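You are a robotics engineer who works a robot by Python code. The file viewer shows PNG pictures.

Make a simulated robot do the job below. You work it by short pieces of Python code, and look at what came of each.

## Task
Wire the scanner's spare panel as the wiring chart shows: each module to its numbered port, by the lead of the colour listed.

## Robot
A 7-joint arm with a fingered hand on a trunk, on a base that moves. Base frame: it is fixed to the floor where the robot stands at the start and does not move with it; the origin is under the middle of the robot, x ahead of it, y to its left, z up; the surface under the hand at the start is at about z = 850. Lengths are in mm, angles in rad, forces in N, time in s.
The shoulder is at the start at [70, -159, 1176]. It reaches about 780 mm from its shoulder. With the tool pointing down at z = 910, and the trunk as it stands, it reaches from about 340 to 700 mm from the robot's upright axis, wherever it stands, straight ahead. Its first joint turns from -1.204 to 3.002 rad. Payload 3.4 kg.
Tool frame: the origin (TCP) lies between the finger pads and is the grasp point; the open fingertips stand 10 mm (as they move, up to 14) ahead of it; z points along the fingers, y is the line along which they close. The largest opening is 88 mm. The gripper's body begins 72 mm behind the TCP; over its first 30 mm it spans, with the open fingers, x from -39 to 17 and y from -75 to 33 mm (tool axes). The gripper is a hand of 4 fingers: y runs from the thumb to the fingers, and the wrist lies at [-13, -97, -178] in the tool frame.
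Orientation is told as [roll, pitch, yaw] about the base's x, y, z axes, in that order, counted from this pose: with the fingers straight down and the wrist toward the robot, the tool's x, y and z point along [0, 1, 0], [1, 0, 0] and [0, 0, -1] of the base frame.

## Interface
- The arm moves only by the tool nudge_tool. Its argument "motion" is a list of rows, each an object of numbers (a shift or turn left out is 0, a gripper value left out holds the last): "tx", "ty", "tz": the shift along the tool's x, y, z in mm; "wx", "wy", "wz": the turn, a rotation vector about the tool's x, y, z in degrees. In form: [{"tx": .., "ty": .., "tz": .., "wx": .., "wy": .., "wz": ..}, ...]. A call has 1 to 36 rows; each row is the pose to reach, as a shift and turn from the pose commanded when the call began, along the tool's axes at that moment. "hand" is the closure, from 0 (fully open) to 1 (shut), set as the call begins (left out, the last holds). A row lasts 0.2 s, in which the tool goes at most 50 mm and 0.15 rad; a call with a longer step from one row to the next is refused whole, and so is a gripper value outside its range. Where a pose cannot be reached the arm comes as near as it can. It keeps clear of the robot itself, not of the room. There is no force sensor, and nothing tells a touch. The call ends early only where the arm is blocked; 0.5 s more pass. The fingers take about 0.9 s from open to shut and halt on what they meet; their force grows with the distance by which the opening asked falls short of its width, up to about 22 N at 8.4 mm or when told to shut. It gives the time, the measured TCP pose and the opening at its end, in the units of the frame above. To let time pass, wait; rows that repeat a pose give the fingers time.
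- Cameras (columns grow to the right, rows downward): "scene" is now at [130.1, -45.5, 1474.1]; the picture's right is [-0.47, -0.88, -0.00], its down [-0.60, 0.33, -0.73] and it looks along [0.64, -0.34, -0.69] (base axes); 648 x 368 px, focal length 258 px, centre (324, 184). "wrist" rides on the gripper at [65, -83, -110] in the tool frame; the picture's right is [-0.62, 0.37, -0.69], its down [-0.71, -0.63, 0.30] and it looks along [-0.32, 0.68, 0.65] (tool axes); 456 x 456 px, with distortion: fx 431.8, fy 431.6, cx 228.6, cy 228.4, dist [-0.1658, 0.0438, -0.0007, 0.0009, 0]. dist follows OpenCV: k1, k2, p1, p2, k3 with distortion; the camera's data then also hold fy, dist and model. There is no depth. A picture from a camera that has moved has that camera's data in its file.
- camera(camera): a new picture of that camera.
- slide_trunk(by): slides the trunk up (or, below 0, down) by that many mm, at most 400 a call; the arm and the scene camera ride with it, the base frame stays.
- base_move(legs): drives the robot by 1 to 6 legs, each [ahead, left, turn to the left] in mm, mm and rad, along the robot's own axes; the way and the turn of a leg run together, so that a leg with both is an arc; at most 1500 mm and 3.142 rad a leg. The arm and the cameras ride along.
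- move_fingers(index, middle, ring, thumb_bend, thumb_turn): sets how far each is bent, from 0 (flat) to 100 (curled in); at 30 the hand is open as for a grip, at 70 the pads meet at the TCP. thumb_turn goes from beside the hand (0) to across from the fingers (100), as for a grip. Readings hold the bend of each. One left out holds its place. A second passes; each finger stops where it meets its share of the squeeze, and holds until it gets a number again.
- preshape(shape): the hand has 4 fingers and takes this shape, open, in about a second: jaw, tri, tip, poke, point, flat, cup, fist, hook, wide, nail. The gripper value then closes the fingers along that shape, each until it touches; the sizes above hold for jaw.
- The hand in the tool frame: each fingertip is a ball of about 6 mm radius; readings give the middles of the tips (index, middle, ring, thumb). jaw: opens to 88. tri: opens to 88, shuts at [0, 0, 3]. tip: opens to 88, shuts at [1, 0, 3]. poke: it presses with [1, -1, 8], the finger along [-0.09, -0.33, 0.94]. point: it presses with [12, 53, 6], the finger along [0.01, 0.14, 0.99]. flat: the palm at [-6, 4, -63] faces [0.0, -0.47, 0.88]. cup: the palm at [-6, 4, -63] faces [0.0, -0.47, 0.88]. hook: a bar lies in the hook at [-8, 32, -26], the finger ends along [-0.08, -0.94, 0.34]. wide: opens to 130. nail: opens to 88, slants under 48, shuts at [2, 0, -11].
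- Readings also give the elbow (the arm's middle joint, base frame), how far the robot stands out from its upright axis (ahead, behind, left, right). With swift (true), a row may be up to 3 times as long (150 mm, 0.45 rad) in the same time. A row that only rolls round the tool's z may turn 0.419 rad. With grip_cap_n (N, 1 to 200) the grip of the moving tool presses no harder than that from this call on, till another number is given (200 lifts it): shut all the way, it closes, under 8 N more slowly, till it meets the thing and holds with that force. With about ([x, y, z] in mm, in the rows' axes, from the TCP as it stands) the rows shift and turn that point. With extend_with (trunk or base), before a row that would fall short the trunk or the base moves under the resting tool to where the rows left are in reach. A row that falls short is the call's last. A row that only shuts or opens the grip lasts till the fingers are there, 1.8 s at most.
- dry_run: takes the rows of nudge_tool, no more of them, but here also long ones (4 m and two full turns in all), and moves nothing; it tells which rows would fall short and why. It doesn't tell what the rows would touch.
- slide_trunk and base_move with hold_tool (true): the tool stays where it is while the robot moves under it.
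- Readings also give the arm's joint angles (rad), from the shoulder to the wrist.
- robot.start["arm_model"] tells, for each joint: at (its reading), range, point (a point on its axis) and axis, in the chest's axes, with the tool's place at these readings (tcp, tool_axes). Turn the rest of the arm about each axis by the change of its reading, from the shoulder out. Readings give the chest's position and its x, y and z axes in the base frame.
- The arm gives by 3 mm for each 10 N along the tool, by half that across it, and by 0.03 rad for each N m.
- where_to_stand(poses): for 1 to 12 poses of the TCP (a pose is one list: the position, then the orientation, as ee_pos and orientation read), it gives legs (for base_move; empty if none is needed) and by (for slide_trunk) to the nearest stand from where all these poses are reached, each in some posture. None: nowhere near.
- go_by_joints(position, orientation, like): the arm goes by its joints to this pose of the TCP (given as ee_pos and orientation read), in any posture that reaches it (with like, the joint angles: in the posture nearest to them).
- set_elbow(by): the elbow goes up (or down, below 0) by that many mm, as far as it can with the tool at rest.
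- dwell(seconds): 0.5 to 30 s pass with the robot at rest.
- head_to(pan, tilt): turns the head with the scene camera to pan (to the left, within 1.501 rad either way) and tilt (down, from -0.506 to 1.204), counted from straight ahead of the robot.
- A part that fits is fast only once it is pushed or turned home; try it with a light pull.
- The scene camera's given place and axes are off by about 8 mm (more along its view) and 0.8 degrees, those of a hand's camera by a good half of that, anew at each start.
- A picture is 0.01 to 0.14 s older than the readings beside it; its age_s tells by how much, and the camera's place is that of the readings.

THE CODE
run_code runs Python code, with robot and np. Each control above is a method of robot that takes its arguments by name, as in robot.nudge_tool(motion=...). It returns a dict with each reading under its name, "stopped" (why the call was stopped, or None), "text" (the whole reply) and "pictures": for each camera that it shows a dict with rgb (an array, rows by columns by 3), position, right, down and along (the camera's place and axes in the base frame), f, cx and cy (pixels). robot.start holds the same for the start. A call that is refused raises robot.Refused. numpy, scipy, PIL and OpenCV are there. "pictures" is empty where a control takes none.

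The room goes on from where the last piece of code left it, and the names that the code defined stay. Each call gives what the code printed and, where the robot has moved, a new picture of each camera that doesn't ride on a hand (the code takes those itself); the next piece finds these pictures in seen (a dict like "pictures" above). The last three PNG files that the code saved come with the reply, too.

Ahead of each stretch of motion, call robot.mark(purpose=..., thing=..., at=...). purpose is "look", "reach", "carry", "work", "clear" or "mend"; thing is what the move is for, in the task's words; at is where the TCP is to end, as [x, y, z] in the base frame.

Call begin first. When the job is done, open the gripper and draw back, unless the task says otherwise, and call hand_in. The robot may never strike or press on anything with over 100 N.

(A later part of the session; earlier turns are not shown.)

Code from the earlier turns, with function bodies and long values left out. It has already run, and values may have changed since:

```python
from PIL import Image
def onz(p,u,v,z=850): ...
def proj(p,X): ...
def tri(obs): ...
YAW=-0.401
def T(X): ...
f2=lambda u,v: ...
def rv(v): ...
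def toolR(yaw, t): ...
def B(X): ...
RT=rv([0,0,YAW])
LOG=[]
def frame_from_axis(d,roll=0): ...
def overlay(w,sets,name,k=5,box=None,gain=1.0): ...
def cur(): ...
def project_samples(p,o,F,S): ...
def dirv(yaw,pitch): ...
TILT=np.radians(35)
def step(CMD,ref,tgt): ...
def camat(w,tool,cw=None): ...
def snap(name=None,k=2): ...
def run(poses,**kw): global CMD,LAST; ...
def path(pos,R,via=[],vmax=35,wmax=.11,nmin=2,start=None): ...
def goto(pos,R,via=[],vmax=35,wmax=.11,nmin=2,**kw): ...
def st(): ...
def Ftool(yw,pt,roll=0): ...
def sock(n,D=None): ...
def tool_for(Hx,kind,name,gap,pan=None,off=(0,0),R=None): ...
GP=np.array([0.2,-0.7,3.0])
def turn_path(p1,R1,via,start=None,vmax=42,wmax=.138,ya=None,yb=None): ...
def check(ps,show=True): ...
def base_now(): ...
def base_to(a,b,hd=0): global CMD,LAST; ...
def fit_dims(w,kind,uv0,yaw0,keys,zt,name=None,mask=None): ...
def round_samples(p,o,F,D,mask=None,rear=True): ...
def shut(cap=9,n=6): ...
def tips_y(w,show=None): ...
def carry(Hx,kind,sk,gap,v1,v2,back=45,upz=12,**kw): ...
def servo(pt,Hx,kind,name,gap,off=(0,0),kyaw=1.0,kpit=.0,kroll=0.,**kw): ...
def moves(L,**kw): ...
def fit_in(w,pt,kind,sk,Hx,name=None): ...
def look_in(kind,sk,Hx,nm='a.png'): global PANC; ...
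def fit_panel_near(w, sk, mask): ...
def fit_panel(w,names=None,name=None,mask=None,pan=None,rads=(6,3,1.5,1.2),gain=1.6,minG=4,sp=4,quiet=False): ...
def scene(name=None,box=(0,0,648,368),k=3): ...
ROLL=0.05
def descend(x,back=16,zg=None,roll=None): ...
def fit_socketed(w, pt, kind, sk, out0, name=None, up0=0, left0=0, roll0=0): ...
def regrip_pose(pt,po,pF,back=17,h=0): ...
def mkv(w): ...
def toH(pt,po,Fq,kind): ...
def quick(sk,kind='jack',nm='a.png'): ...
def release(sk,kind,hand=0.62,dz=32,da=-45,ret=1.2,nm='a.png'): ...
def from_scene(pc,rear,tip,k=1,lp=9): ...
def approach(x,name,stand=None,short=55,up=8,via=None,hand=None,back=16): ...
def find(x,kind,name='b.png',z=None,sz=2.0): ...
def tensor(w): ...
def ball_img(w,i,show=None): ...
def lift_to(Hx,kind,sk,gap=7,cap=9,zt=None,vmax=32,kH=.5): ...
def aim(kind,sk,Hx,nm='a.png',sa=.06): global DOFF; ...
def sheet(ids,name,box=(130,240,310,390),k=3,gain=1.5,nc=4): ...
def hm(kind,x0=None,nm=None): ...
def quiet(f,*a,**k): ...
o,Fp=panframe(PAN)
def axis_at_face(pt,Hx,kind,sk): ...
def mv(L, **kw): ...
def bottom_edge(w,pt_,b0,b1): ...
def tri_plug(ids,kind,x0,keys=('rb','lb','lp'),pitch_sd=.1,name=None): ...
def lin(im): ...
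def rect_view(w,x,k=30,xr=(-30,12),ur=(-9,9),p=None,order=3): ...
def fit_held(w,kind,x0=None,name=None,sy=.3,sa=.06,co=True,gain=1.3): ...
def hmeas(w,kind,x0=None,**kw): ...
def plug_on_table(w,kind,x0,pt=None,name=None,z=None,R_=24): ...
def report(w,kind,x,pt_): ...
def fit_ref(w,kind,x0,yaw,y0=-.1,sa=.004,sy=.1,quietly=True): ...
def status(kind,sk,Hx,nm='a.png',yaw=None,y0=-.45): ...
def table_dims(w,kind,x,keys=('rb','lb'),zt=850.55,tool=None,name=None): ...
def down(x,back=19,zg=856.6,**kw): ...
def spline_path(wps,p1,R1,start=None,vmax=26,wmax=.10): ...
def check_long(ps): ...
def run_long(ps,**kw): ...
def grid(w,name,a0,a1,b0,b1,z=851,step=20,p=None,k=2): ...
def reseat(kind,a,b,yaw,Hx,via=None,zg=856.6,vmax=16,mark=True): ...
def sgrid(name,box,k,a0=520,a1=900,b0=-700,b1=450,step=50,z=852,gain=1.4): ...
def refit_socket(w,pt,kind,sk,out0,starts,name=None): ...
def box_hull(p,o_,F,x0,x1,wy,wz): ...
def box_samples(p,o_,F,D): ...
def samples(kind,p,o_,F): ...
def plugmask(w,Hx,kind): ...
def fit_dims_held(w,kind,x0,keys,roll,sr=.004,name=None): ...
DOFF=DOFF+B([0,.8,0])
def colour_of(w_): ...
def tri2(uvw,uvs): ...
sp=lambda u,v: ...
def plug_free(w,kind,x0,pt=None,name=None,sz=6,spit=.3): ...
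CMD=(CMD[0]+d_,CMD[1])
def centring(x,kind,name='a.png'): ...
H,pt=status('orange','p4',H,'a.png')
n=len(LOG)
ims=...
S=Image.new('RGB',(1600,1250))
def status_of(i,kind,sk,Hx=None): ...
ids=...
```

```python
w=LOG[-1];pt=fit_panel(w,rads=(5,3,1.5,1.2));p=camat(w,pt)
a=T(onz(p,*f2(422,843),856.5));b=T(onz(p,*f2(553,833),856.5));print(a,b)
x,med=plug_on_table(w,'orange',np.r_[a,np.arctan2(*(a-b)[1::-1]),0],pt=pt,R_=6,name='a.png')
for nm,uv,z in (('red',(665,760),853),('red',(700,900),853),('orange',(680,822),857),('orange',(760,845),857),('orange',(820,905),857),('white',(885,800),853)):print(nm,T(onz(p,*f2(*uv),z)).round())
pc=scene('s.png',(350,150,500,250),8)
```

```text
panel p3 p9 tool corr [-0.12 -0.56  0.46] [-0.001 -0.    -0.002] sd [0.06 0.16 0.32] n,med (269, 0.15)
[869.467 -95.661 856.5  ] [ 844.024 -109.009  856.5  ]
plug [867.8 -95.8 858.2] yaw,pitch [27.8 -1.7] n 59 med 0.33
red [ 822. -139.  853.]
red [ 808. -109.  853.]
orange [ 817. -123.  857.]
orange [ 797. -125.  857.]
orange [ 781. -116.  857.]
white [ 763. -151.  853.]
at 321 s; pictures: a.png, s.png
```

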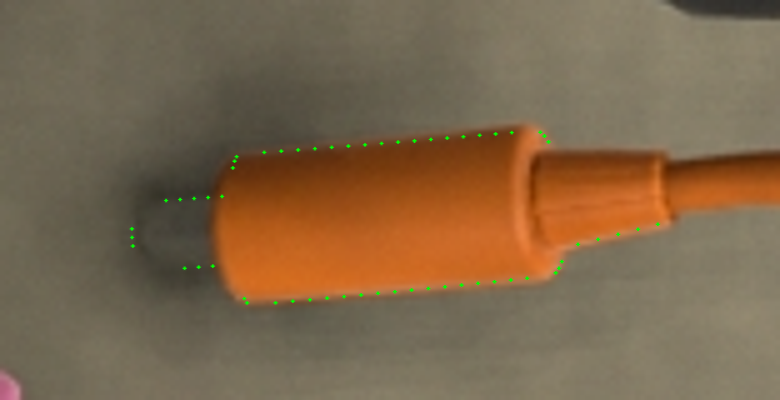

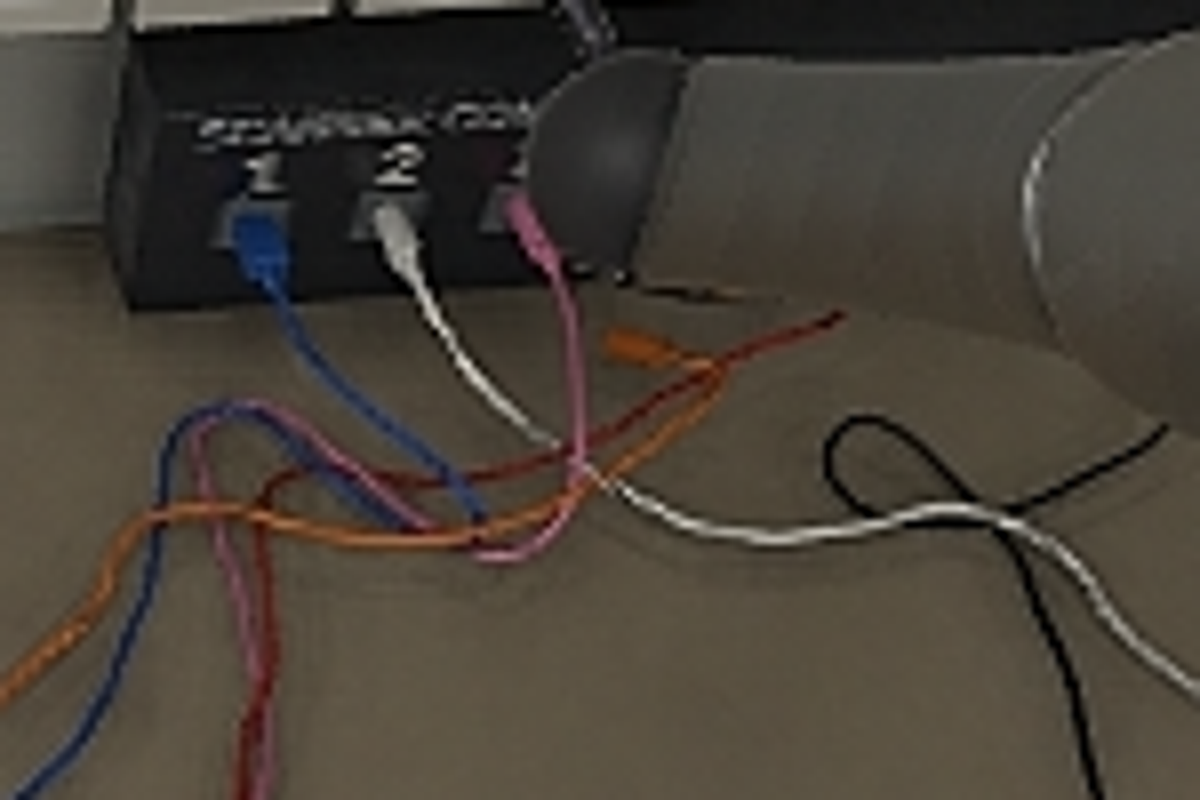

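```python
for z1,z2 in ((856.5,862),(857,868)):
    a=T(onz(p,*f2(426,843),z1));b=T(onz(p,*f2(550,833),z2));d=(a-b)/np.linalg.norm(a-b)
    x,med=plug_free(w,'orange',np.r_[a,np.arctan2(d[1],d[0]),np.arcsin(d[2])],pt=pt,name='a.png',sz=1.5)
for uvw,uvs in ((f2(426,843),(350+610/8,150+343/8)),(f2(550,833),(350+665/8,150+352/8)),(f2(690,822),(350+720/8,150+368/8))):
    X,e=tri([(p,*uvw),(pc,*uvs)]);print(T(X).round(1),e)
```

```text
plug [867.5 -97.  855. ] yaw,pitch [ 16.8 -35. ] sd [0.1 0.2 0.4] [0.8 1.7] n 67 med 0.14
plug [867.5 -97.  855. ] yaw,pitch [ 16.7 -35.1] sd [0.1 0.2 0.4] [0.8 1.7] n 67 med 0.15
[868.7 -96.5 852.8] [array([-1.2,  1.6]), array([ 0.3, -0. ])]
[ 847.2 -103.5  870. ] [array([ 0.8, -1.3]), array([-0.2,  0. ])]
[ 824.7 -110.2  884.7] [array([ 1.4, -2.7]), array([-0.4,  0.1])]
at 321 s; pictures: a.png
```

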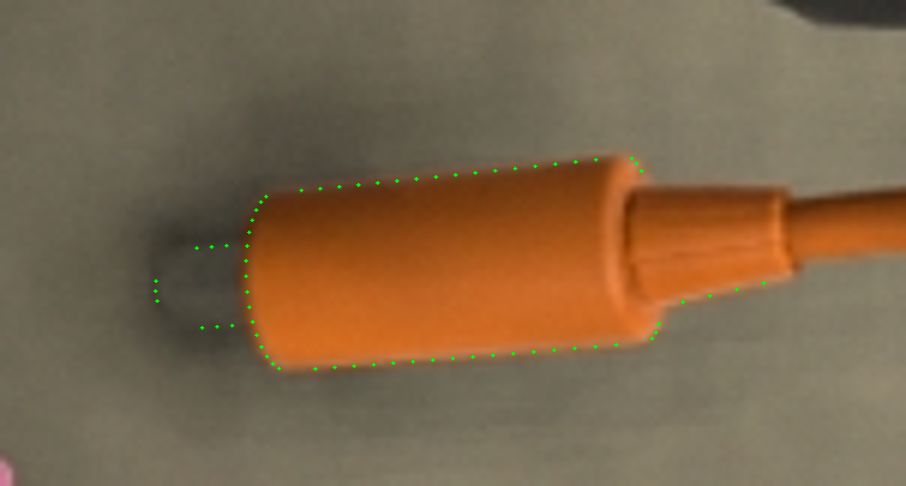

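```python
w0=LOG[-1];w0['ptool']=pt
xq=np.r_[867.3,-96.0,856.8,np.radians(17.5),np.radians(-33)]
def pitched_pose(G,yaw,pitch,short=0):
    R=rv(dirv(YAW+yaw,pitch)*ROLL)@toolR(YAW+yaw,TILT+pitch)
    return B(G)-R@GP-R[:,2]*short,R
G=xq[:3]-dirv(xq[3],xq[4])*18.5
p1,R1=pitched_pose(G,np.radians(18),np.radians(-27),short=20)
ps=path(p1,R1,via=[CMD[0]+B([-22,0,4])],vmax=12,wmax=.09)
for p_,R_ in ps[::2]+ps[-1:]:print(T(p_).round(),'cam',T(p_+R_@[65,-83,-110]).round(),'thumb',T(p_+R_@[5,-42,-45]).round(),'idx',T(p_+R_@[5,42,-40]).round())
pe=pitched_pose(G,np.radians(18),np.radians(-27))
print(check(ps+[pe]))
```

```text
[ 878. -115.  904.] cam [ 874.  -31. 1032.] thumb [858. -72. 945.] idx [ 859. -156.  941.]
[ 868. -114.  904.] cam [ 872.  -30. 1031.] thumb [850. -72. 947.] idx [ 857. -156.  942.]
[ 859. -111.  901.] cam [ 872.  -26. 1027.] thumb [843. -71. 945.] idx [ 858. -154.  940.]
[ 852. -106.  894.] cam [ 873.  -19. 1017.] thumb [838. -68. 940.] idx [ 860. -149.  933.]
[ 850. -103.  890.] cam [ 874.  -15. 1011.] thumb [837. -65. 937.] idx [ 862. -145.  928.]
[ 850. -103.  890.] cam [ 874.  -15. 1011.] thumb [837. -65. 937.] idx [ 862. -145.  928.]
10 rows; every row is in reach | model end q [ 1.83  0.61  0.48  1.01  1.61  0.84 -1.31] margin 0.97
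True
at 323 s; pictures: scene
```

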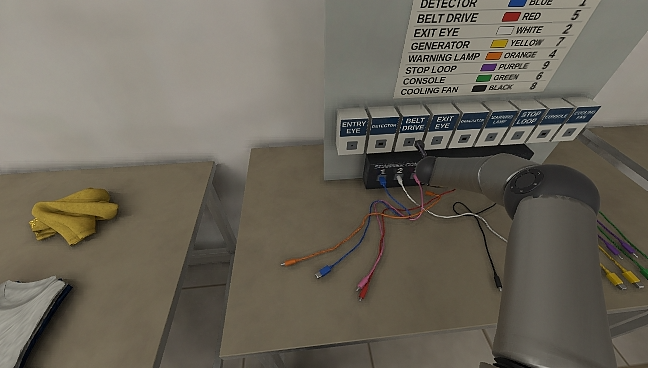

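```python
robot.mark(purpose='mend',thing='orange plug fell: pick it again',at=pe[0].tolist())
run(ps,hand=0.73);st()
w=snap('w.png')
try: pt=fit_panel(w,rads=(5,3,1.5,1.2))
except Exception as ex: print(ex);pt=w['tool']
x,med=plug_free(w,'orange',xq,pt=pt,name='a.png',sz=2)
```

```text
t 325.8 cmd [ 849.8 -103.3  889.6] ee-cmd [-0.4  1.2  1.3] [ 0.005 -0.001 -0.005] gap 23.4 tips [-0.7, 16.8, 4.1] [-0.9, -19.1, 1.6] q [ 1.91  0.63  0.47  1.07  1.6   0.87 -1.3 ]
panel p3 p9 tool corr [-0.7   0.26  0.68] [ 0.001 -0.002 -0.003] sd [0.08 0.25 0.3 ] n,med (267, 0.11)
plug [867.5 -97.1 855.6] yaw,pitch [ 17.1 -34.5] sd [0.1 0.3 0.6] [1.  1.5] n 63 med 0.13
at 326 s; pictures: scene, w.png, a.png
```

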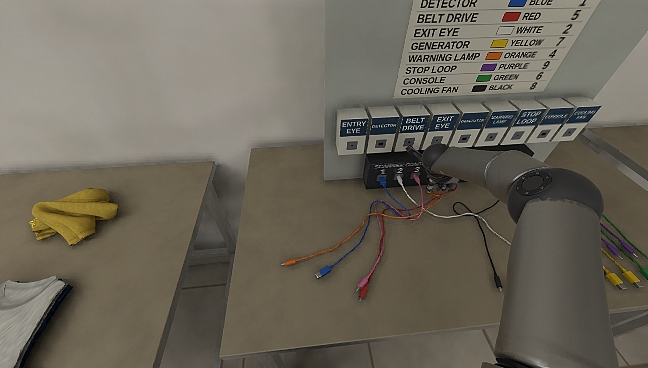

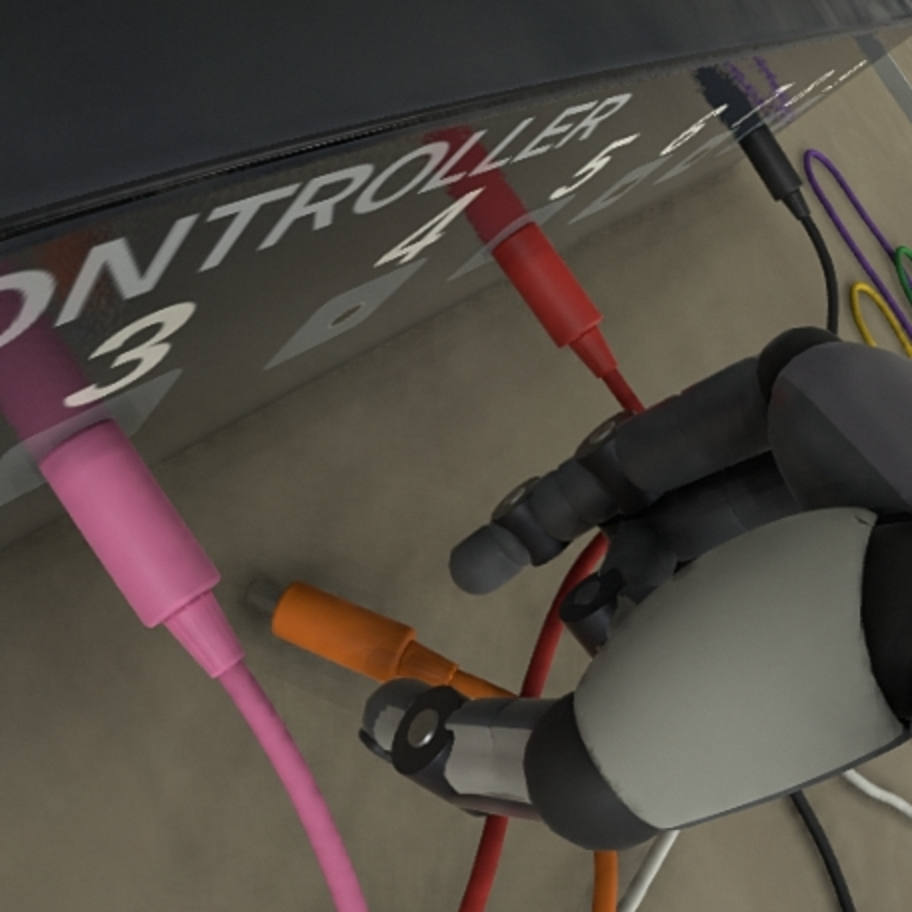

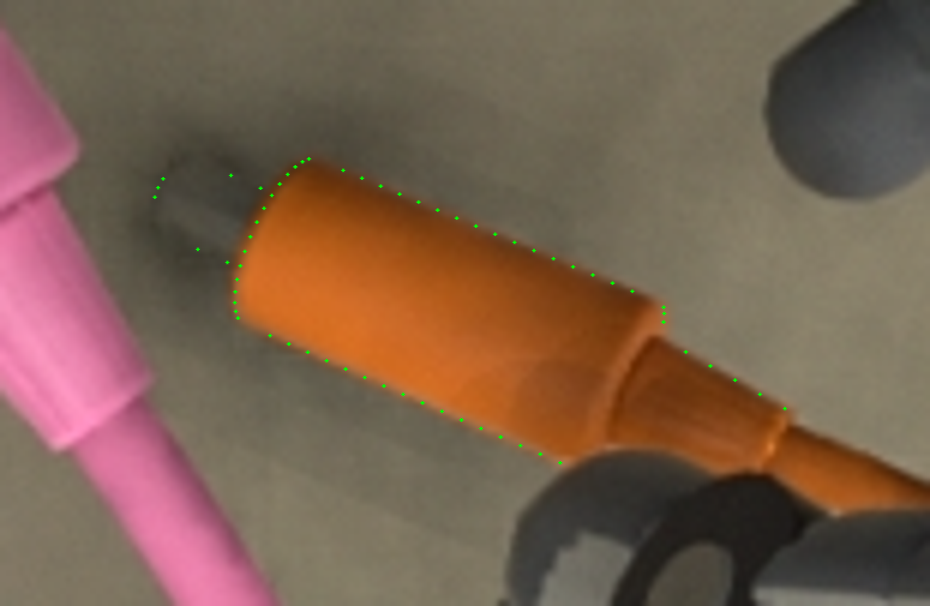

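```python
xq=np.r_[867.5,-96.7,856.2,np.radians(17.2),np.radians(-34.3)]
G=xq[:3]-dirv(xq[3],xq[4])*18.5
pe=pitched_pose(G,np.radians(17.5),np.radians(-28))
tg=step(CMD,pt,pe);goto(*tg,vmax=7,nmin=4);st()
w=snap('w.png');pt=fit_panel(w,rads=(5,3,1.5,1.2));x,med=plug_free(w,'orange',xq,pt=pt,name='a.png',sz=.7,spit=.02)
a_,b_=tips_y(w);Fq=frame_from_axis(dirv(x[3],x[4]))
print('I',(Fq.T@(T(pt[0]+pt[1]@a_)-x[:3])).round(1),'T',(Fq.T@(T(pt[0]+pt[1]@b_)-x[:3])).round(1),'GP',(Fq.T@(T(pt[0]+pt[1]@GP)-x[:3])).round(1))
```

```text
t 327.3 cmd [ 853.4 -102.9  868.3] ee-cmd [-2.5 -0.8  2.2] [ 0.    -0.006 -0.001] gap 23.4 tips [-0.7, 16.8, 4.1] [-0.9, -19.1, 1.6] q [ 1.83  0.6   0.48  1.    1.61  0.86 -1.32]
panel p3 p9 tool corr [-0.69 -0.1   1.4 ] [-0.    -0.002 -0.001] sd [0.05 0.12 0.15] n,med (271, 0.09)
plug [867.4 -97.4 855.1] yaw,pitch [ 18.6 -33.6] sd [0.1 0.3 0.3] [0.6 0.8] n 70 med 0.24
I [-20.2 -17.4   0.4] T [-21.5  19.4   3.3] GP [-20.4   0.1   1.6]
at 327 s; pictures: scene, w.png, a.png
```

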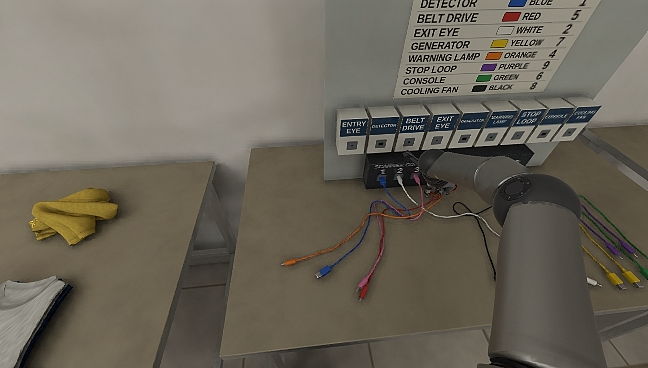

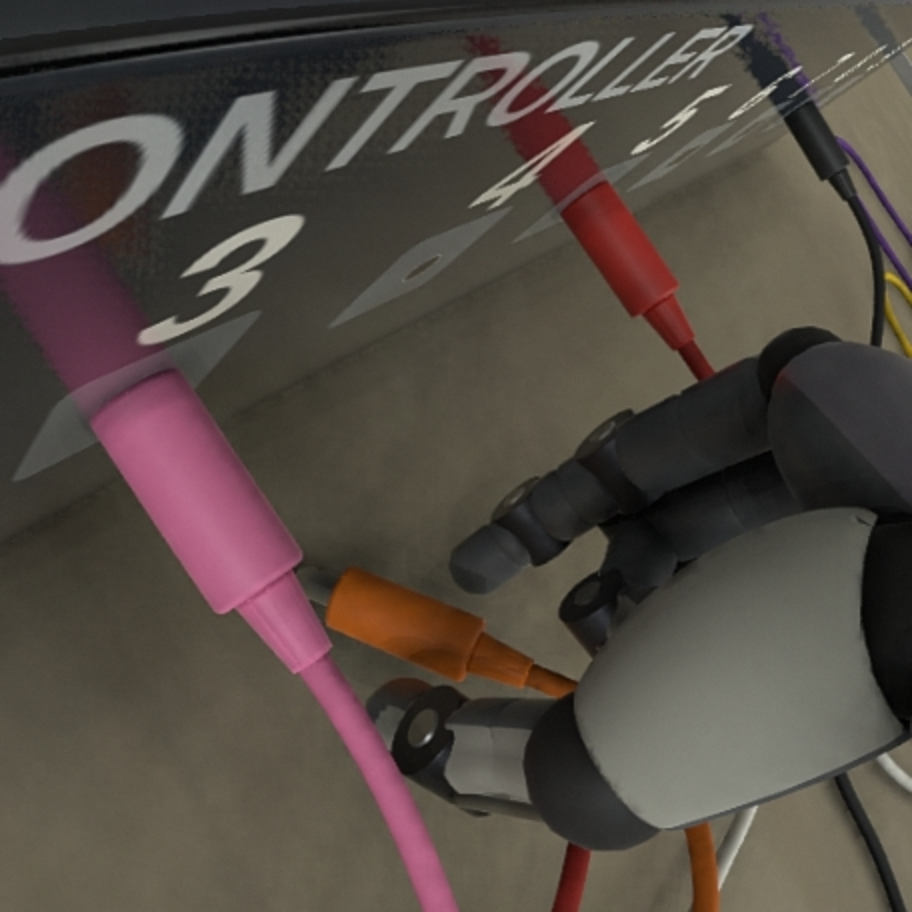

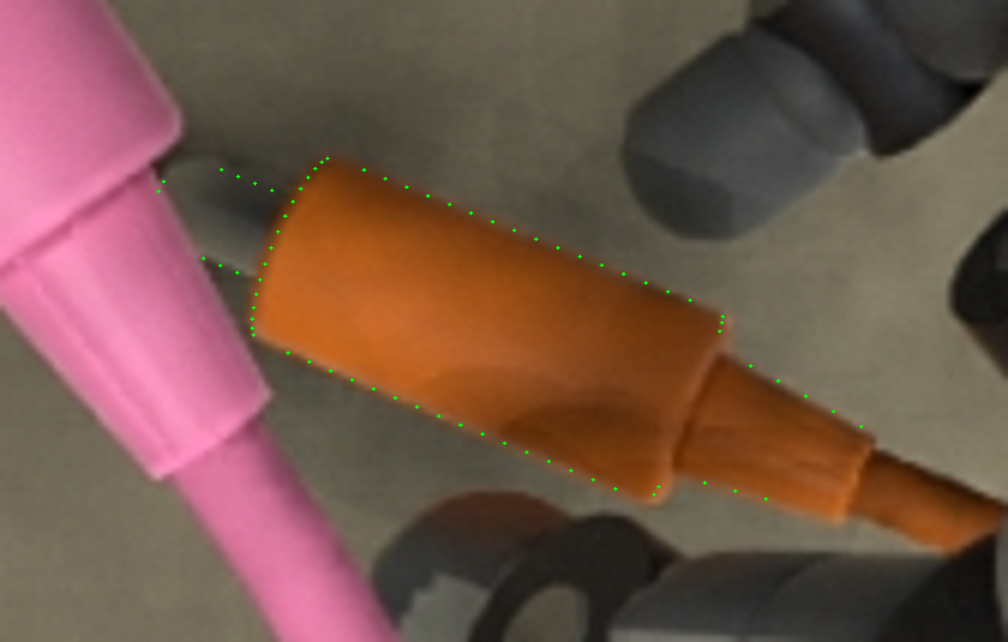

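```python
dv=B(Fq@[2.3,-0.3,-1.7]);c1=CMD[0]+dv
run([(CMD[0]+dv*.6,CMD[1]),(c1,CMD[1])]);shut(6,6);H=hm('orange',np.r_[GP+Ftool(0,TILT+.1)[:,0]*18.5,0,TILT+.1],'a.png')
```

```text
t 330.4 cmd [ 854.4 -102.9  865.6] ee-cmd [-1.1 -1.5  2.5] [ 0.    -0.006 -0.001] gap 2.5 tips [1.3, 6.8, 3.1] [-0.1, -12.7, 3.4] q [ 1.81  0.59  0.49  0.98  1.62  0.86 -1.32]
uI 5.99 uT -8.95 SUM -2.96 diff 14.94 mid [-16.4   0.5  -1.9] ang [-1.9  6.3] I [1.3 6.3 4. ] T [ -0.1 -11.9   1.8]
at 330 s; pictures: scene, a.png
```

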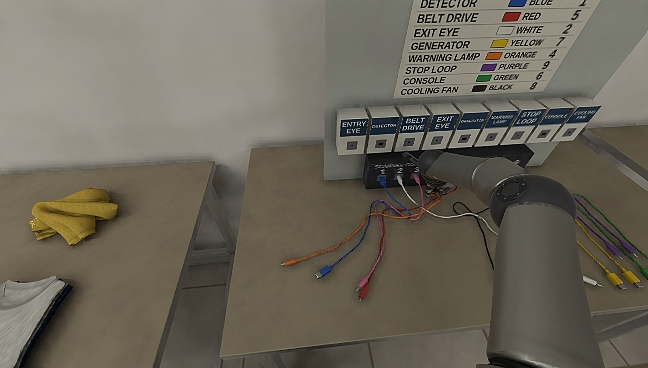

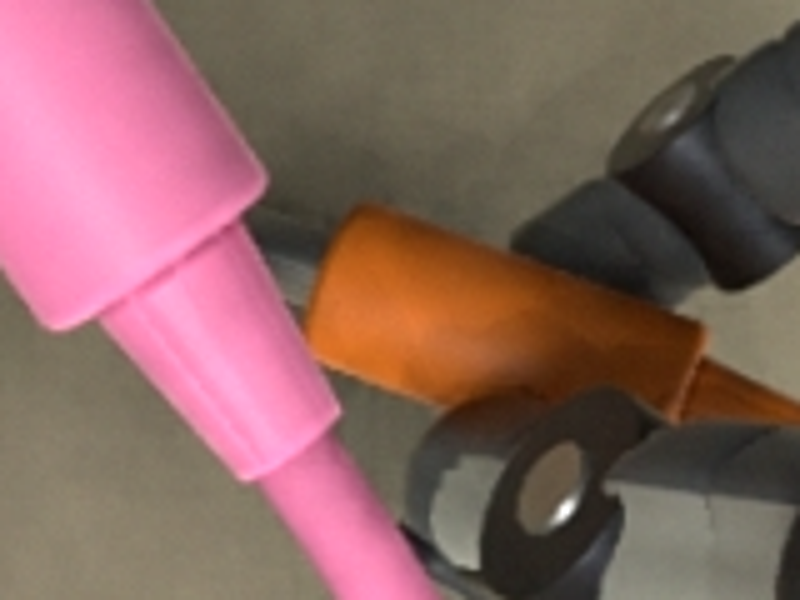

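```python
w=snap();pt=fit_panel(w,rads=(5,3,1.5,1.2));report(w,'orange',H,pt)
x2,med=plug_free(w,'orange',x,pt=pt,name='a.png',sz=2,spit=.1)
a_,b_=tips_y(w);Fq=frame_from_axis(dirv(x[3],x[4]))
print('rel old plug: I',(Fq.T@(T(pt[0]+pt[1]@a_)-x[:3])).round(1),'T',(Fq.T@(T(pt[0]+pt[1]@b_)-x[:3])).round(1))
Fq2=frame_from_axis(dirv(x2[3],x2[4]))
print('rel new plug: I',(Fq2.T@(T(pt[0]+pt[1]@a_)-x2[:3])).round(1),'T',(Fq2.T@(T(pt[0]+pt[1]@b_)-x2[:3])).round(1))
for i in range(136,151):
    r=LOG[i]['r'];print(i,r['t'],r['fingertips'][0],r['fingertips'][3],r['finger_gap'])
```

```text
panel p3 p9 tool corr [-0.2   0.17  0.94] [-0.002 -0.003 -0.001] sd [0.05 0.14 0.16] n,med (269, 0.1)
front [867.83 -95.85 857.22] pitch -34.1 tip z 852.12 mid z 864.86
plug [867.4 -96.9 855.8] yaw,pitch [ 21.  -33.6] sd [0.2 0.5 0.6] [0.8 1.2] n 46 med 0.2
rel old plug: I [-15.7  -7.6  -0.3] T [-17.9  10.7   1.5]
rel new plug: I [-15.6  -7.4  -1.2] T [-17.3  10.8   1. ]
136 259.7 [0.6, 16.7, 3.6] [0.2, -18.5, 2.2] 25.3
137 261.3 [0.6, 16.7, 3.6] [0.2, -18.5, 2.2] 25.3
138 263.1 [1.4, 12.8, 2.4] [-0.1, -11.1, 1.7] 12.8
139 270.1 [1.4, 12.8, 2.4] [-0.1, -11.1, 1.7] 12.9
140 271.9 [1.4, 12.8, 2.4] [0.9, -10.5, 0.8] 14.7
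141 273.1 [3.6, 12.1, 2.5] [0.5, -10.4, 1.6] 14.6
142 274.6 [0.4, 11.8, 2.8] [0.5, -10.4, 1.6] 13.3
143 275.5 [0.4, 11.8, 2.8] [-0.7, -9.0, 1.6] 12.7
144 276.4 [0.4, 11.8, 2.8] [-0.7, -9.0, 1.6] 12.8
145 277.0 [0.4, 11.8, 2.8] [-0.7, -9.0, 1.6] 12.8
146 277.5 [0.4, 11.8, 2.8] [-0.7, -9.0, 1.6] 12.7
147 278.5 [0.6, 10.8, 2.9] [1.6, -10.0, 1.8] 12.5
148 280.3 [-0.4, 18.9, 3.3] [0.1, -20.9, 2.3] 30.7
149 287.2 [1.0, 17.8, 2.7] [-0.4, -18.9, 3.3] 22.6
150 287.2 [1.0, 17.8, 2.7] [-0.4, -18.9, 3.3] 22.6
at 330 s; pictures: a.png
```

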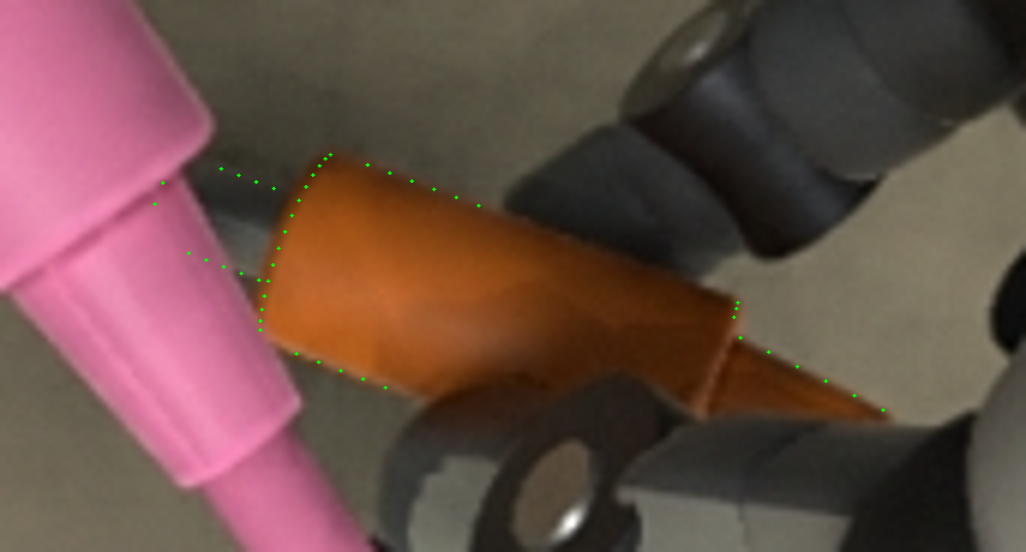

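```python
run([CMD]*3,hand=0.895,grip_cap_n=200);st();H=hm('orange',H,'a.png')
w=LOG[-1];pt=fit_panel(w,rads=(5,3,1.5,1.2));x2,med=plug_free(w,'orange',x2,pt=pt,sz=2,spit=.1)
a_,b_=tips_y(w);Fq2=frame_from_axis(dirv(x2[3],x2[4]))
print('rel new plug: I',(Fq2.T@(T(pt[0]+pt[1]@a_)-x2[:3])).round(1),'T',(Fq2.T@(T(pt[0]+pt[1]@b_)-x2[:3])).round(1))
```

```text
t 331.8 cmd [ 854.4 -102.9  865.6] ee-cmd [-1.1 -1.5  2.5] [ 0.    -0.006 -0.001] gap 9.5 tips [-0.5, 11.7, 3.0] [-0.1, -12.7, 3.4] q [ 1.81  0.59  0.49  0.98  1.62  0.86 -1.32]
uI 9.00 uT -10.56 SUM -1.56 diff 19.56 mid [-16.6   0.5  -0.6] ang [1.4 2.7] I [ 0.6 12.   3.5] T [  0.1 -12.1   1.9]
panel p3 p9 tool corr [-0.2   0.19  0.96] [-0.001 -0.003 -0.001] sd [0.05 0.14 0.16] n,med (269, 0.1)
plug [867.8 -95.5 858.5] yaw,pitch [ 22.7 -30.2] sd [0.1 0.4 0.4] [0.8 1.1] n 41 med 0.34
rel new plug: I [-16.7 -13.8  -3.6] T [-16.2  10.2  -0.5]
at 332 s; pictures: scene, a.png
```

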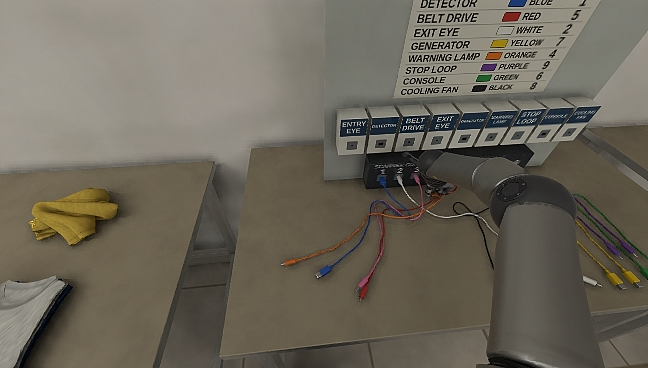

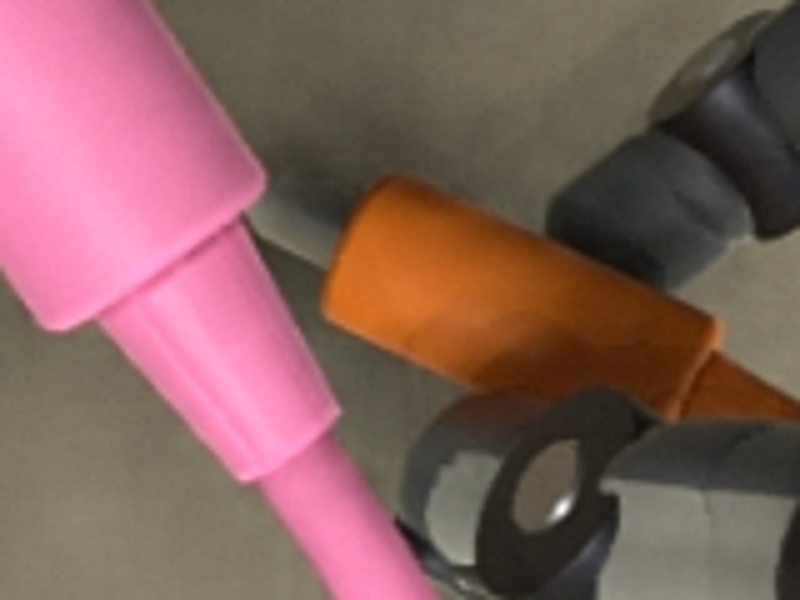

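```python
p=camat(w,pt)
def outline(xx,kind='orange',p=None):
    oo=B(xx[:3]);F=frame_from_axis(dirv(YAW+xx[3],xx[4]));return project_samples(p,oo,F,samples(kind,p,oo,F))[0]
sh_=[];tips_y(w,sh_)
overlay(w,[(outline(np.r_[867.4,-97.2,855.4,np.radians(17.6),np.radians(-34.2)],p=p),(0,255,0)),(outline(x2,p=p),(255,255,0))]+[(s_[0],(0,0,255)) for s_ in sh_],'a.png',7,gain=1.5)
for z1,pit in ((855.5,-34),(857,-34),(859,-30),(861,-28)):
    a=T(onz(p,*proj(p,B(x2[:3]))[0],z1));b=T(onz(p,*proj(p,B(x2[:3]-25*dirv(x2[3],x2[4])))[0],z1-25*np.sin(np.radians(pit))));d=(a-b)/np.linalg.norm(a-b)
    plug_free(w,'orange',np.r_[a,np.arctan2(d[1],d[0]),np.arcsin(d[2])],pt=pt,sz=4,spit=.2)
```

```text
plug [867.9 -96.3 858.1] yaw,pitch [ 21.4 -30.2] sd [0.2 0.4 0.5] [0.9 1.3] n 38 med 0.26
plug [867.9 -96.5 858. ] yaw,pitch [ 21.2 -30.4] sd [0.2 0.4 0.5] [1.  1.4] n 37 med 0.25
plug [867.9 -96.5 858. ] yaw,pitch [ 21.1 -30.4] sd [0.2 0.4 0.5] [1.  1.4] n 37 med 0.32
plug [868.  -96.2 858.2] yaw,pitch [ 21.8 -29.7] sd [0.2 0.4 0.5] [0.9 1.4] n 38 med 0.28
at 332 s; pictures: a.png
```

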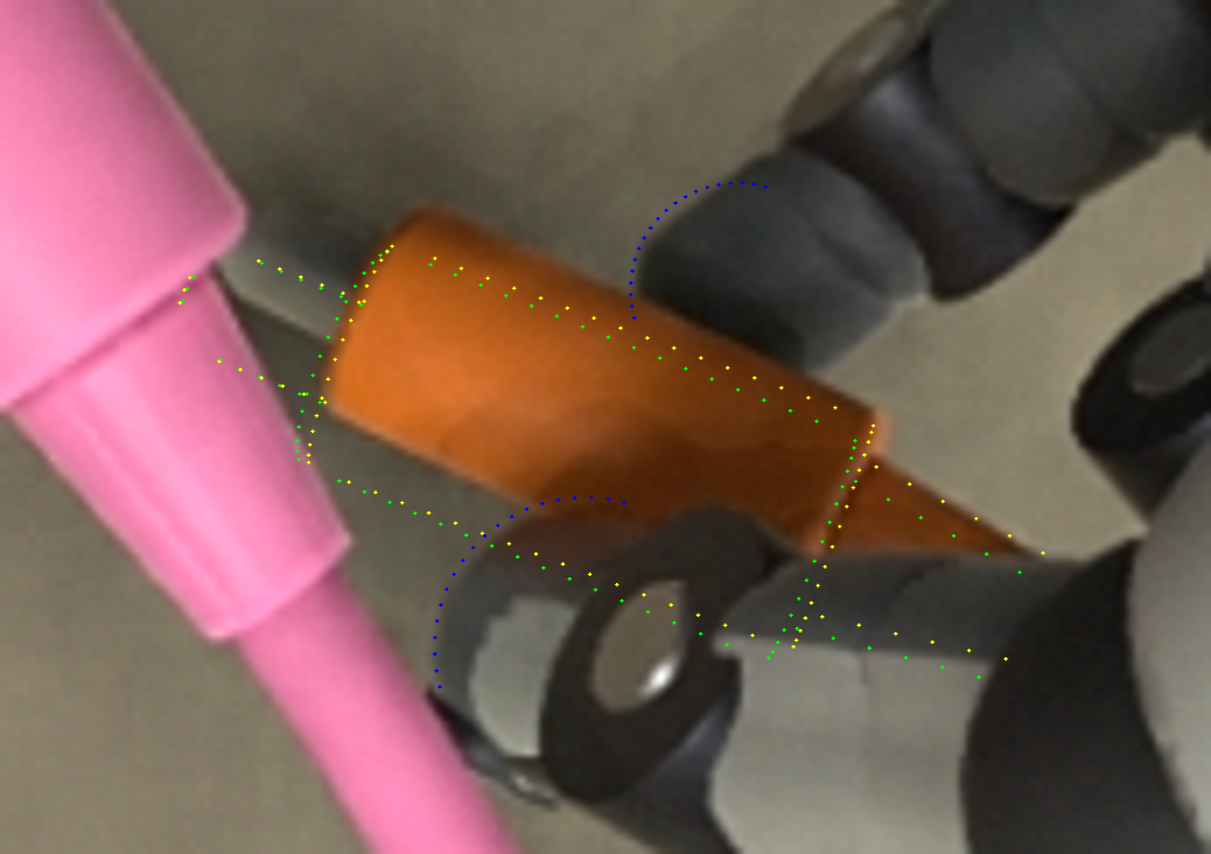

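```python
def H2x(H,pt):
    d=RT.T@pt[1]@Ftool(*H[3:])[:,0];return np.r_[T(pt[0]+pt[1]@H[:3]),np.arctan2(d[1],d[0]),np.arcsin(d[2])]
xh=H2x(H,pt);print(xh[:3],np.degrees(xh[3:]))
x3,med=plug_free(w,'orange',xh,pt=pt,sz=4,spit=.2,name='a.png')
Fq2=frame_from_axis(dirv(x3[3],x3[4]))
print('rel new plug: I',(Fq2.T@(T(pt[0]+pt[1]@a_)-x3[:3])).round(1),'T',(Fq2.T@(T(pt[0]+pt[1]@b_)-x3[:3])).round(1))
```

```text
[868.577 -99.496 856.957] [ 16.105 -30.631]
plug [ 868.3 -100.6  855.4] yaw,pitch [ 15.9 -31.2] sd [0.2 0.4 0.5] [0.8 1.1] n 47 med 0.14
rel new plug: I [-16.  -10.5   0. ] T [-17.9  13.4   1.7]
at 332 s; pictures: a.png
```

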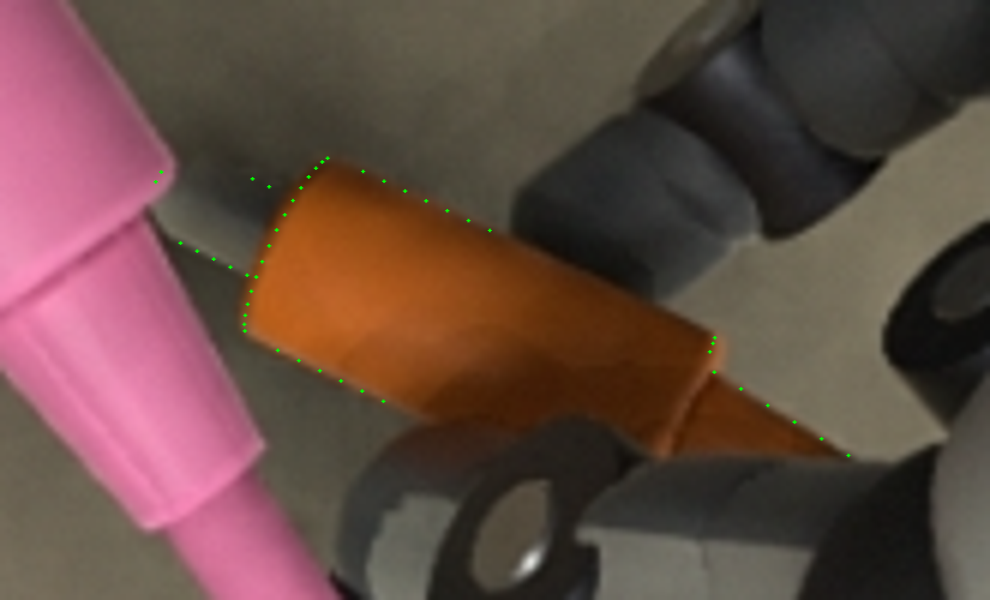

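```python
c0=CMD[0].copy()
run([(c0-[0,0,.4],CMD[1])]*3,hand=0.945);st();H=hm('orange',H,None)
robot.mark(purpose='carry',thing='orange lead plug to port 4',at=tool_for(H,'orange','p4',10)[0].tolist())
run([(c0+B([-z*.15,-z*.1,z]),CMD[1]) for z in (1.5,5,10)]);st();H=hm('orange',H,'a.png')
```

```text
t 333.4 cmd [ 854.4 -102.9  865.2] ee-cmd [-1.1 -1.2  2.5] [ 0.    -0.006 -0.001] gap 6.3 tips [1.3, 10.5, 4.1] [0.3, -9.6, 3.0] q [ 1.81  0.59  0.49  0.98  1.62  0.86 -1.32]
uI 7.00 uT -9.10 SUM -2.10 diff 16.10 mid [-16.4   0.4  -1.3] ang [-1.8  4.5] I [ 1.2 11.   3.9] T [ 0.  -9.   1.9]
t 335.1 cmd [ 852.9 -103.9  875.6] ee-cmd [0.4 0.2 1.5] [ 0.    -0.006 -0.001] gap 7.3 tips [0.1, 9.6, 2.6] [-0.3, -9.9, 2.2] q [ 1.84  0.61  0.49  1.    1.61  0.87 -1.33]
uI 6.54 uT -9.73 SUM -3.19 diff 16.27 mid [-16.4   0.3  -2.5] ang [0.2 5.5] I [ 0.5 11.   3.5] T [-0.1 -9.3  1.8]
at 335 s; pictures: scene, a.png
```

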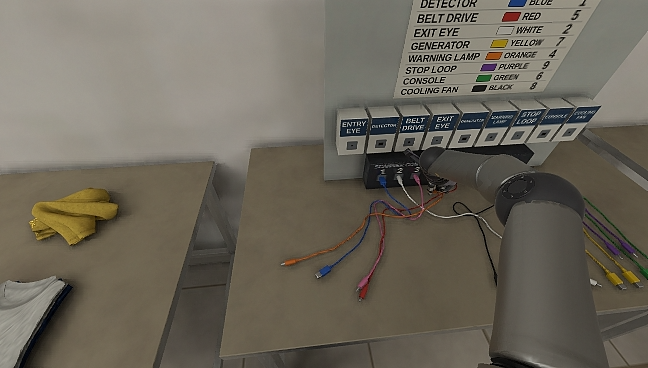

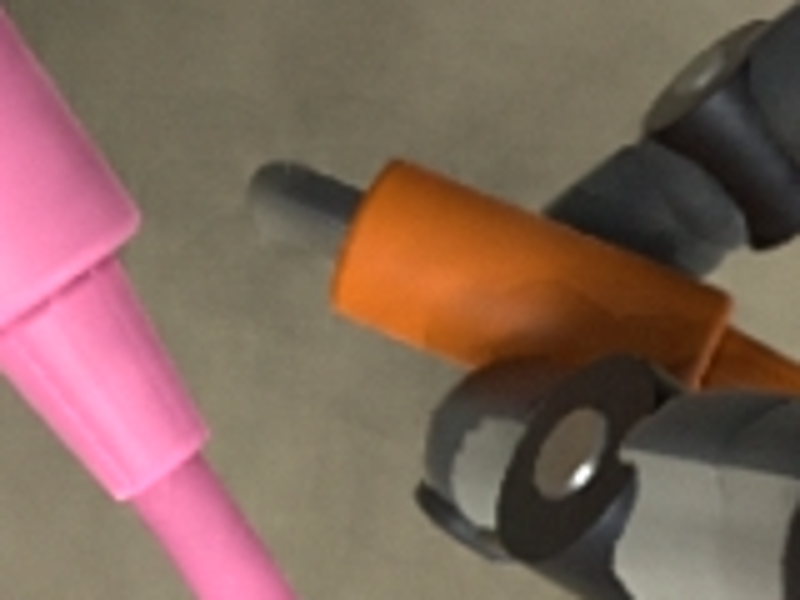

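```python
p1,R1=tool_for(H,'orange','p4',8);p1=p1-DOFF*0
R1=rv(dirv(YAW,0)*ROLL)@R1;p1,R1=tool_for(H,'orange','p4',8,R=R1)
ps=path(p1,R1,via=[B([850,-112,903])],vmax=9,wmax=.07)
for p_,R_ in ps[::2]+ps[-1:]:print(T(p_).round(),'cam',T(p_+R_@[65,-83,-110]).round(),'tip',T(p_+R_@(H[:3]+Ftool(*H[3:])[:,0]*9)).round())
if check(ps):
    run(ps);st();H,pt=status('orange','p4',H,'a.png')
```

```text
[ 853. -105.  878.] cam [878. -16. 999.] tip [875. -99. 864.]
[ 853. -107.  886.] cam [ 870.  -22. 1012.] tip [ 877. -103.  875.]
[ 855. -109.  893.] cam [ 862.  -27. 1021.] tip [ 880. -106.  885.]
[ 858. -111.  898.] cam [ 856.  -31. 1028.] tip [ 885. -109.  892.]
[ 863. -112.  900.] cam [ 851.  -34. 1031.] tip [ 891. -112.  898.]
[ 869. -113.  901.] cam [ 848.  -36. 1031.] tip [ 896. -113.  901.]
[ 870. -113.  901.] cam [ 848.  -36. 1030.] tip [ 898. -114.  901.]
12 rows; every row is in reach | model end q [ 1.96  0.69  0.36  1.31  0.98  0.72 -0.17] margin 0.98
t 337.9 cmd [ 870.3 -112.6  900.6] ee-cmd [-0.6  1.   2. ] [ 0.002  0.002 -0.002] gap 7.3 tips [1.3, 9.9, 3.3] [-0.3, -9.9, 2.2] q [ 1.97  0.69  0.37  1.33  0.98  0.74 -0.18]
t 337.9 depth -8.4 view 0.92 perp -0.08 ang [-0.1 -2.5] | SUM -3.01 diff 16.36 back 16.0 | lag [-0.6  0.5  1.8] mid vs axis [ 0.9 -0.6] I [ 1.2 11.   4. ] T [-0.1 -9.3  1.8]
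at 338 s; pictures: scene, a.png
```

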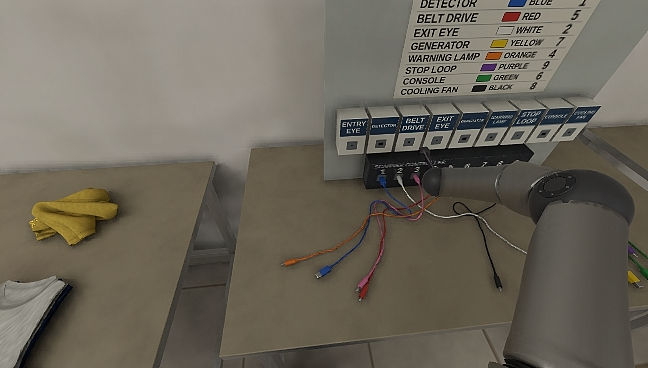

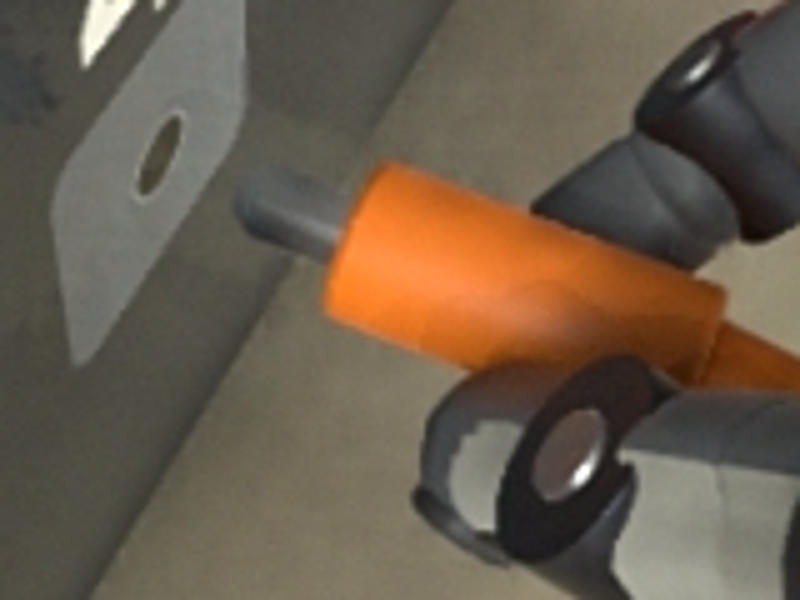

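```python
for ids,kind,sk in (([106,107,108],'red','p5'),([131,132],'pink','p3'),([47,48,49],'jack','p2')):
    for i in ids:
        try: status_of(i,kind,sk,np.r_[np.array([.5,-1,3])+Ftool(0,TILT)[:,0]*17.5+Ftool(0,TILT)[:,2]*(2 if kind!='jack' else -1),0,TILT])
        except Exception as ex: print(i,'err',ex)
status_of(len(LOG)-1,'orange','p4',H)
w=LOG[-1];x3,med=plug_free(w,'orange',H2x(H,pt),pt=pt,sz=4,spit=.2,name='a.png')
d3=dirv(x3[3],x3[4]);print('tip',x3[:3]+d3*9.1-[905.66,-113.7,901.13])
```

```text
106 195.6 red depth   4.2 view -1.69 perp -0.04 ang [0.6 1.7] SUM -1.89 span 18.8 back 18.3 hfit -1.5 mid [-23.1  -1.   -3.6] axis@pinch up -1.2 lag [-0.3  1.5  0.3]
107 196.6 red depth   4.3 view -0.82 perp  0.08 ang [1.9 2.2] SUM -1.68 span 18.7 back 17.2 hfit -1.2 mid [-22.   -1.   -2.6] axis@pinch up -0.4 lag [-5.6 -0.6  0.5]
108 197.3 red depth   4.6 view -1.24 perp  0.06 ang [-0. -3.] SUM -1.79 span 18.4 back 17.0 hfit -1.2 mid [-21.5  -0.5  -1.1] axis@pinch up 1.2 lag [-6.7 -1.3  0.5]
131 247.4 pink depth   7.2 view -1.28 perp  0.27 ang [ 0.1 -1.2] SUM -3.18 span 18.5 back 19.3 hfit -3.4 mid [-26.4  -1.3  -3.8] axis@pinch up -0.2 lag [-1.2 -0.5  1. ]
132 248.8 pink depth   9.4 view -0.70 perp  0.41 ang [ 0.6 -0.8] SUM -3.03 span 18.8 back 17.9 hfit -2.8 mid [-22.7  -1.   -2.8] axis@pinch up 0.6 lag [-5.7 -2.8  1.2]
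47 97.6 jack depth   5.6 view -0.79 perp -0.27 ang [-0.9  4.9] SUM  1.09 span 18.0 back 16.7 hfit 1.0 mid [-25.3   0.2  -2. ] axis@pinch up -2.2 lag [0.1 0.8 0.7]
48 98.7 jack depth   7.3 view -1.21 perp  0.25 ang [0.9 0.1] SUM  1.30 span 18.5 back 16.1 hfit 1.6 mid [-22.9  -1.    0.7] axis@pinch up 0.2 lag [-2.9 -0.5  0.2]
49 99.8 jack depth   8.9 view -1.66 perp  0.15 ang [-2.  -2.4] SUM  1.51 span 18.2 back 15.5 hfit 1.5 mid [-20.6  -0.2   1.1] axis@pinch up 0.4 lag [-4.7 -0.8  0. ]
174 337.9 orange depth  -8.4 view  0.67 perp -0.09 ang [-0.4 -3. ] SUM -3.01 span 20.3 back 16.0 hfit -2.4 mid [-33.6   0.9  -0.6] axis@pinch up 2.8 lag [-0.6  0.5  1.8]
plug [ 888.2 -113.3  902. ] yaw,pitch [-0.6 -3. ] sd [0.1 0.4 0.6] [0.9 1.4] n 43 med 0.34
tip [-8.413  0.293  0.381]
at 338 s; pictures: a.png
```

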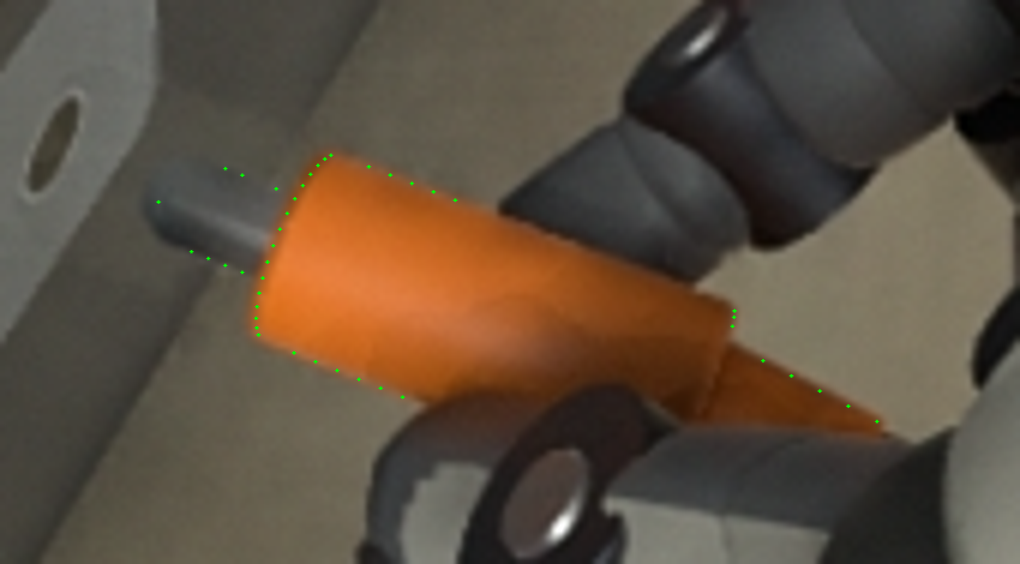

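```python
robot.mark(purpose='work',thing='push orange plug into port 4',at=tool_for(H,'orange','p4',-9)[0].tolist())
mv([(2.5,-1.2,0.05),(5.2,-1.8,0.1),(7.2,-1.8,0.1)]);H,pt=status('orange','p4',H,'a.png')
```

```text
t 338.9 depth -0.8 view -0.69 perp 0.05 ang [-0.4 -2.4] | SUM -2.91 diff 16.11 back 16.0 | lag [-0.3  0.7  1.7] mid vs axis [-0.1 -2.2] I [ 1.2 11.   4. ] T [ 0.  -9.   1.9]
at 339 s; pictures: scene, a.png
```

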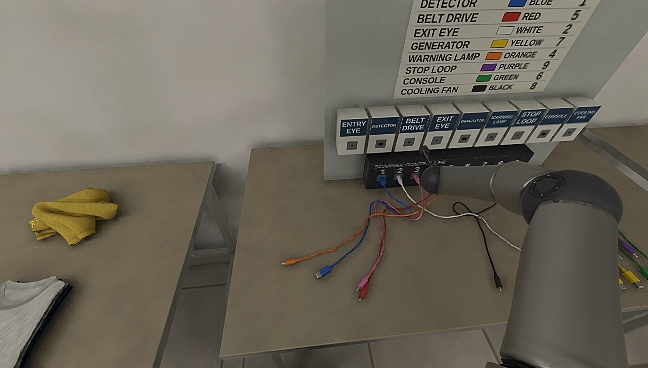

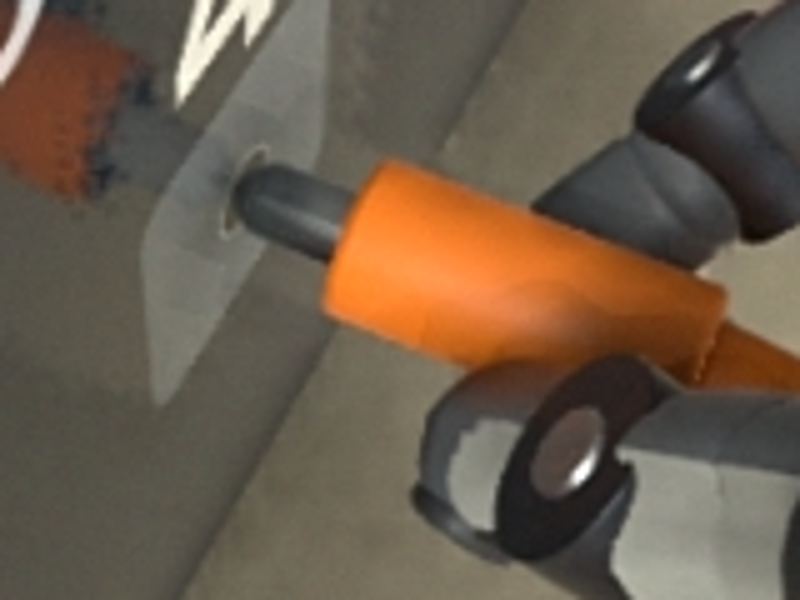

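```python
mv([(1.3,-0.2,0),(2.7,-0.2,-0.1),(4.2,-0.2,-0.3)]);H,pt=status('orange','p4',H,'a.png')
```

```text
t 339.8 depth 1.2 view -3.41 perp 0.03 ang [-2.1 -6.3] | SUM -2.81 diff 16.60 back 15.7 | lag [-2.1  0.1  1.3] mid vs axis [-0.9 -2.9] I [ 1.1 11.6  3.9] T [ 0.  -9.   1.9]
at 340 s; pictures: scene, a.png
```

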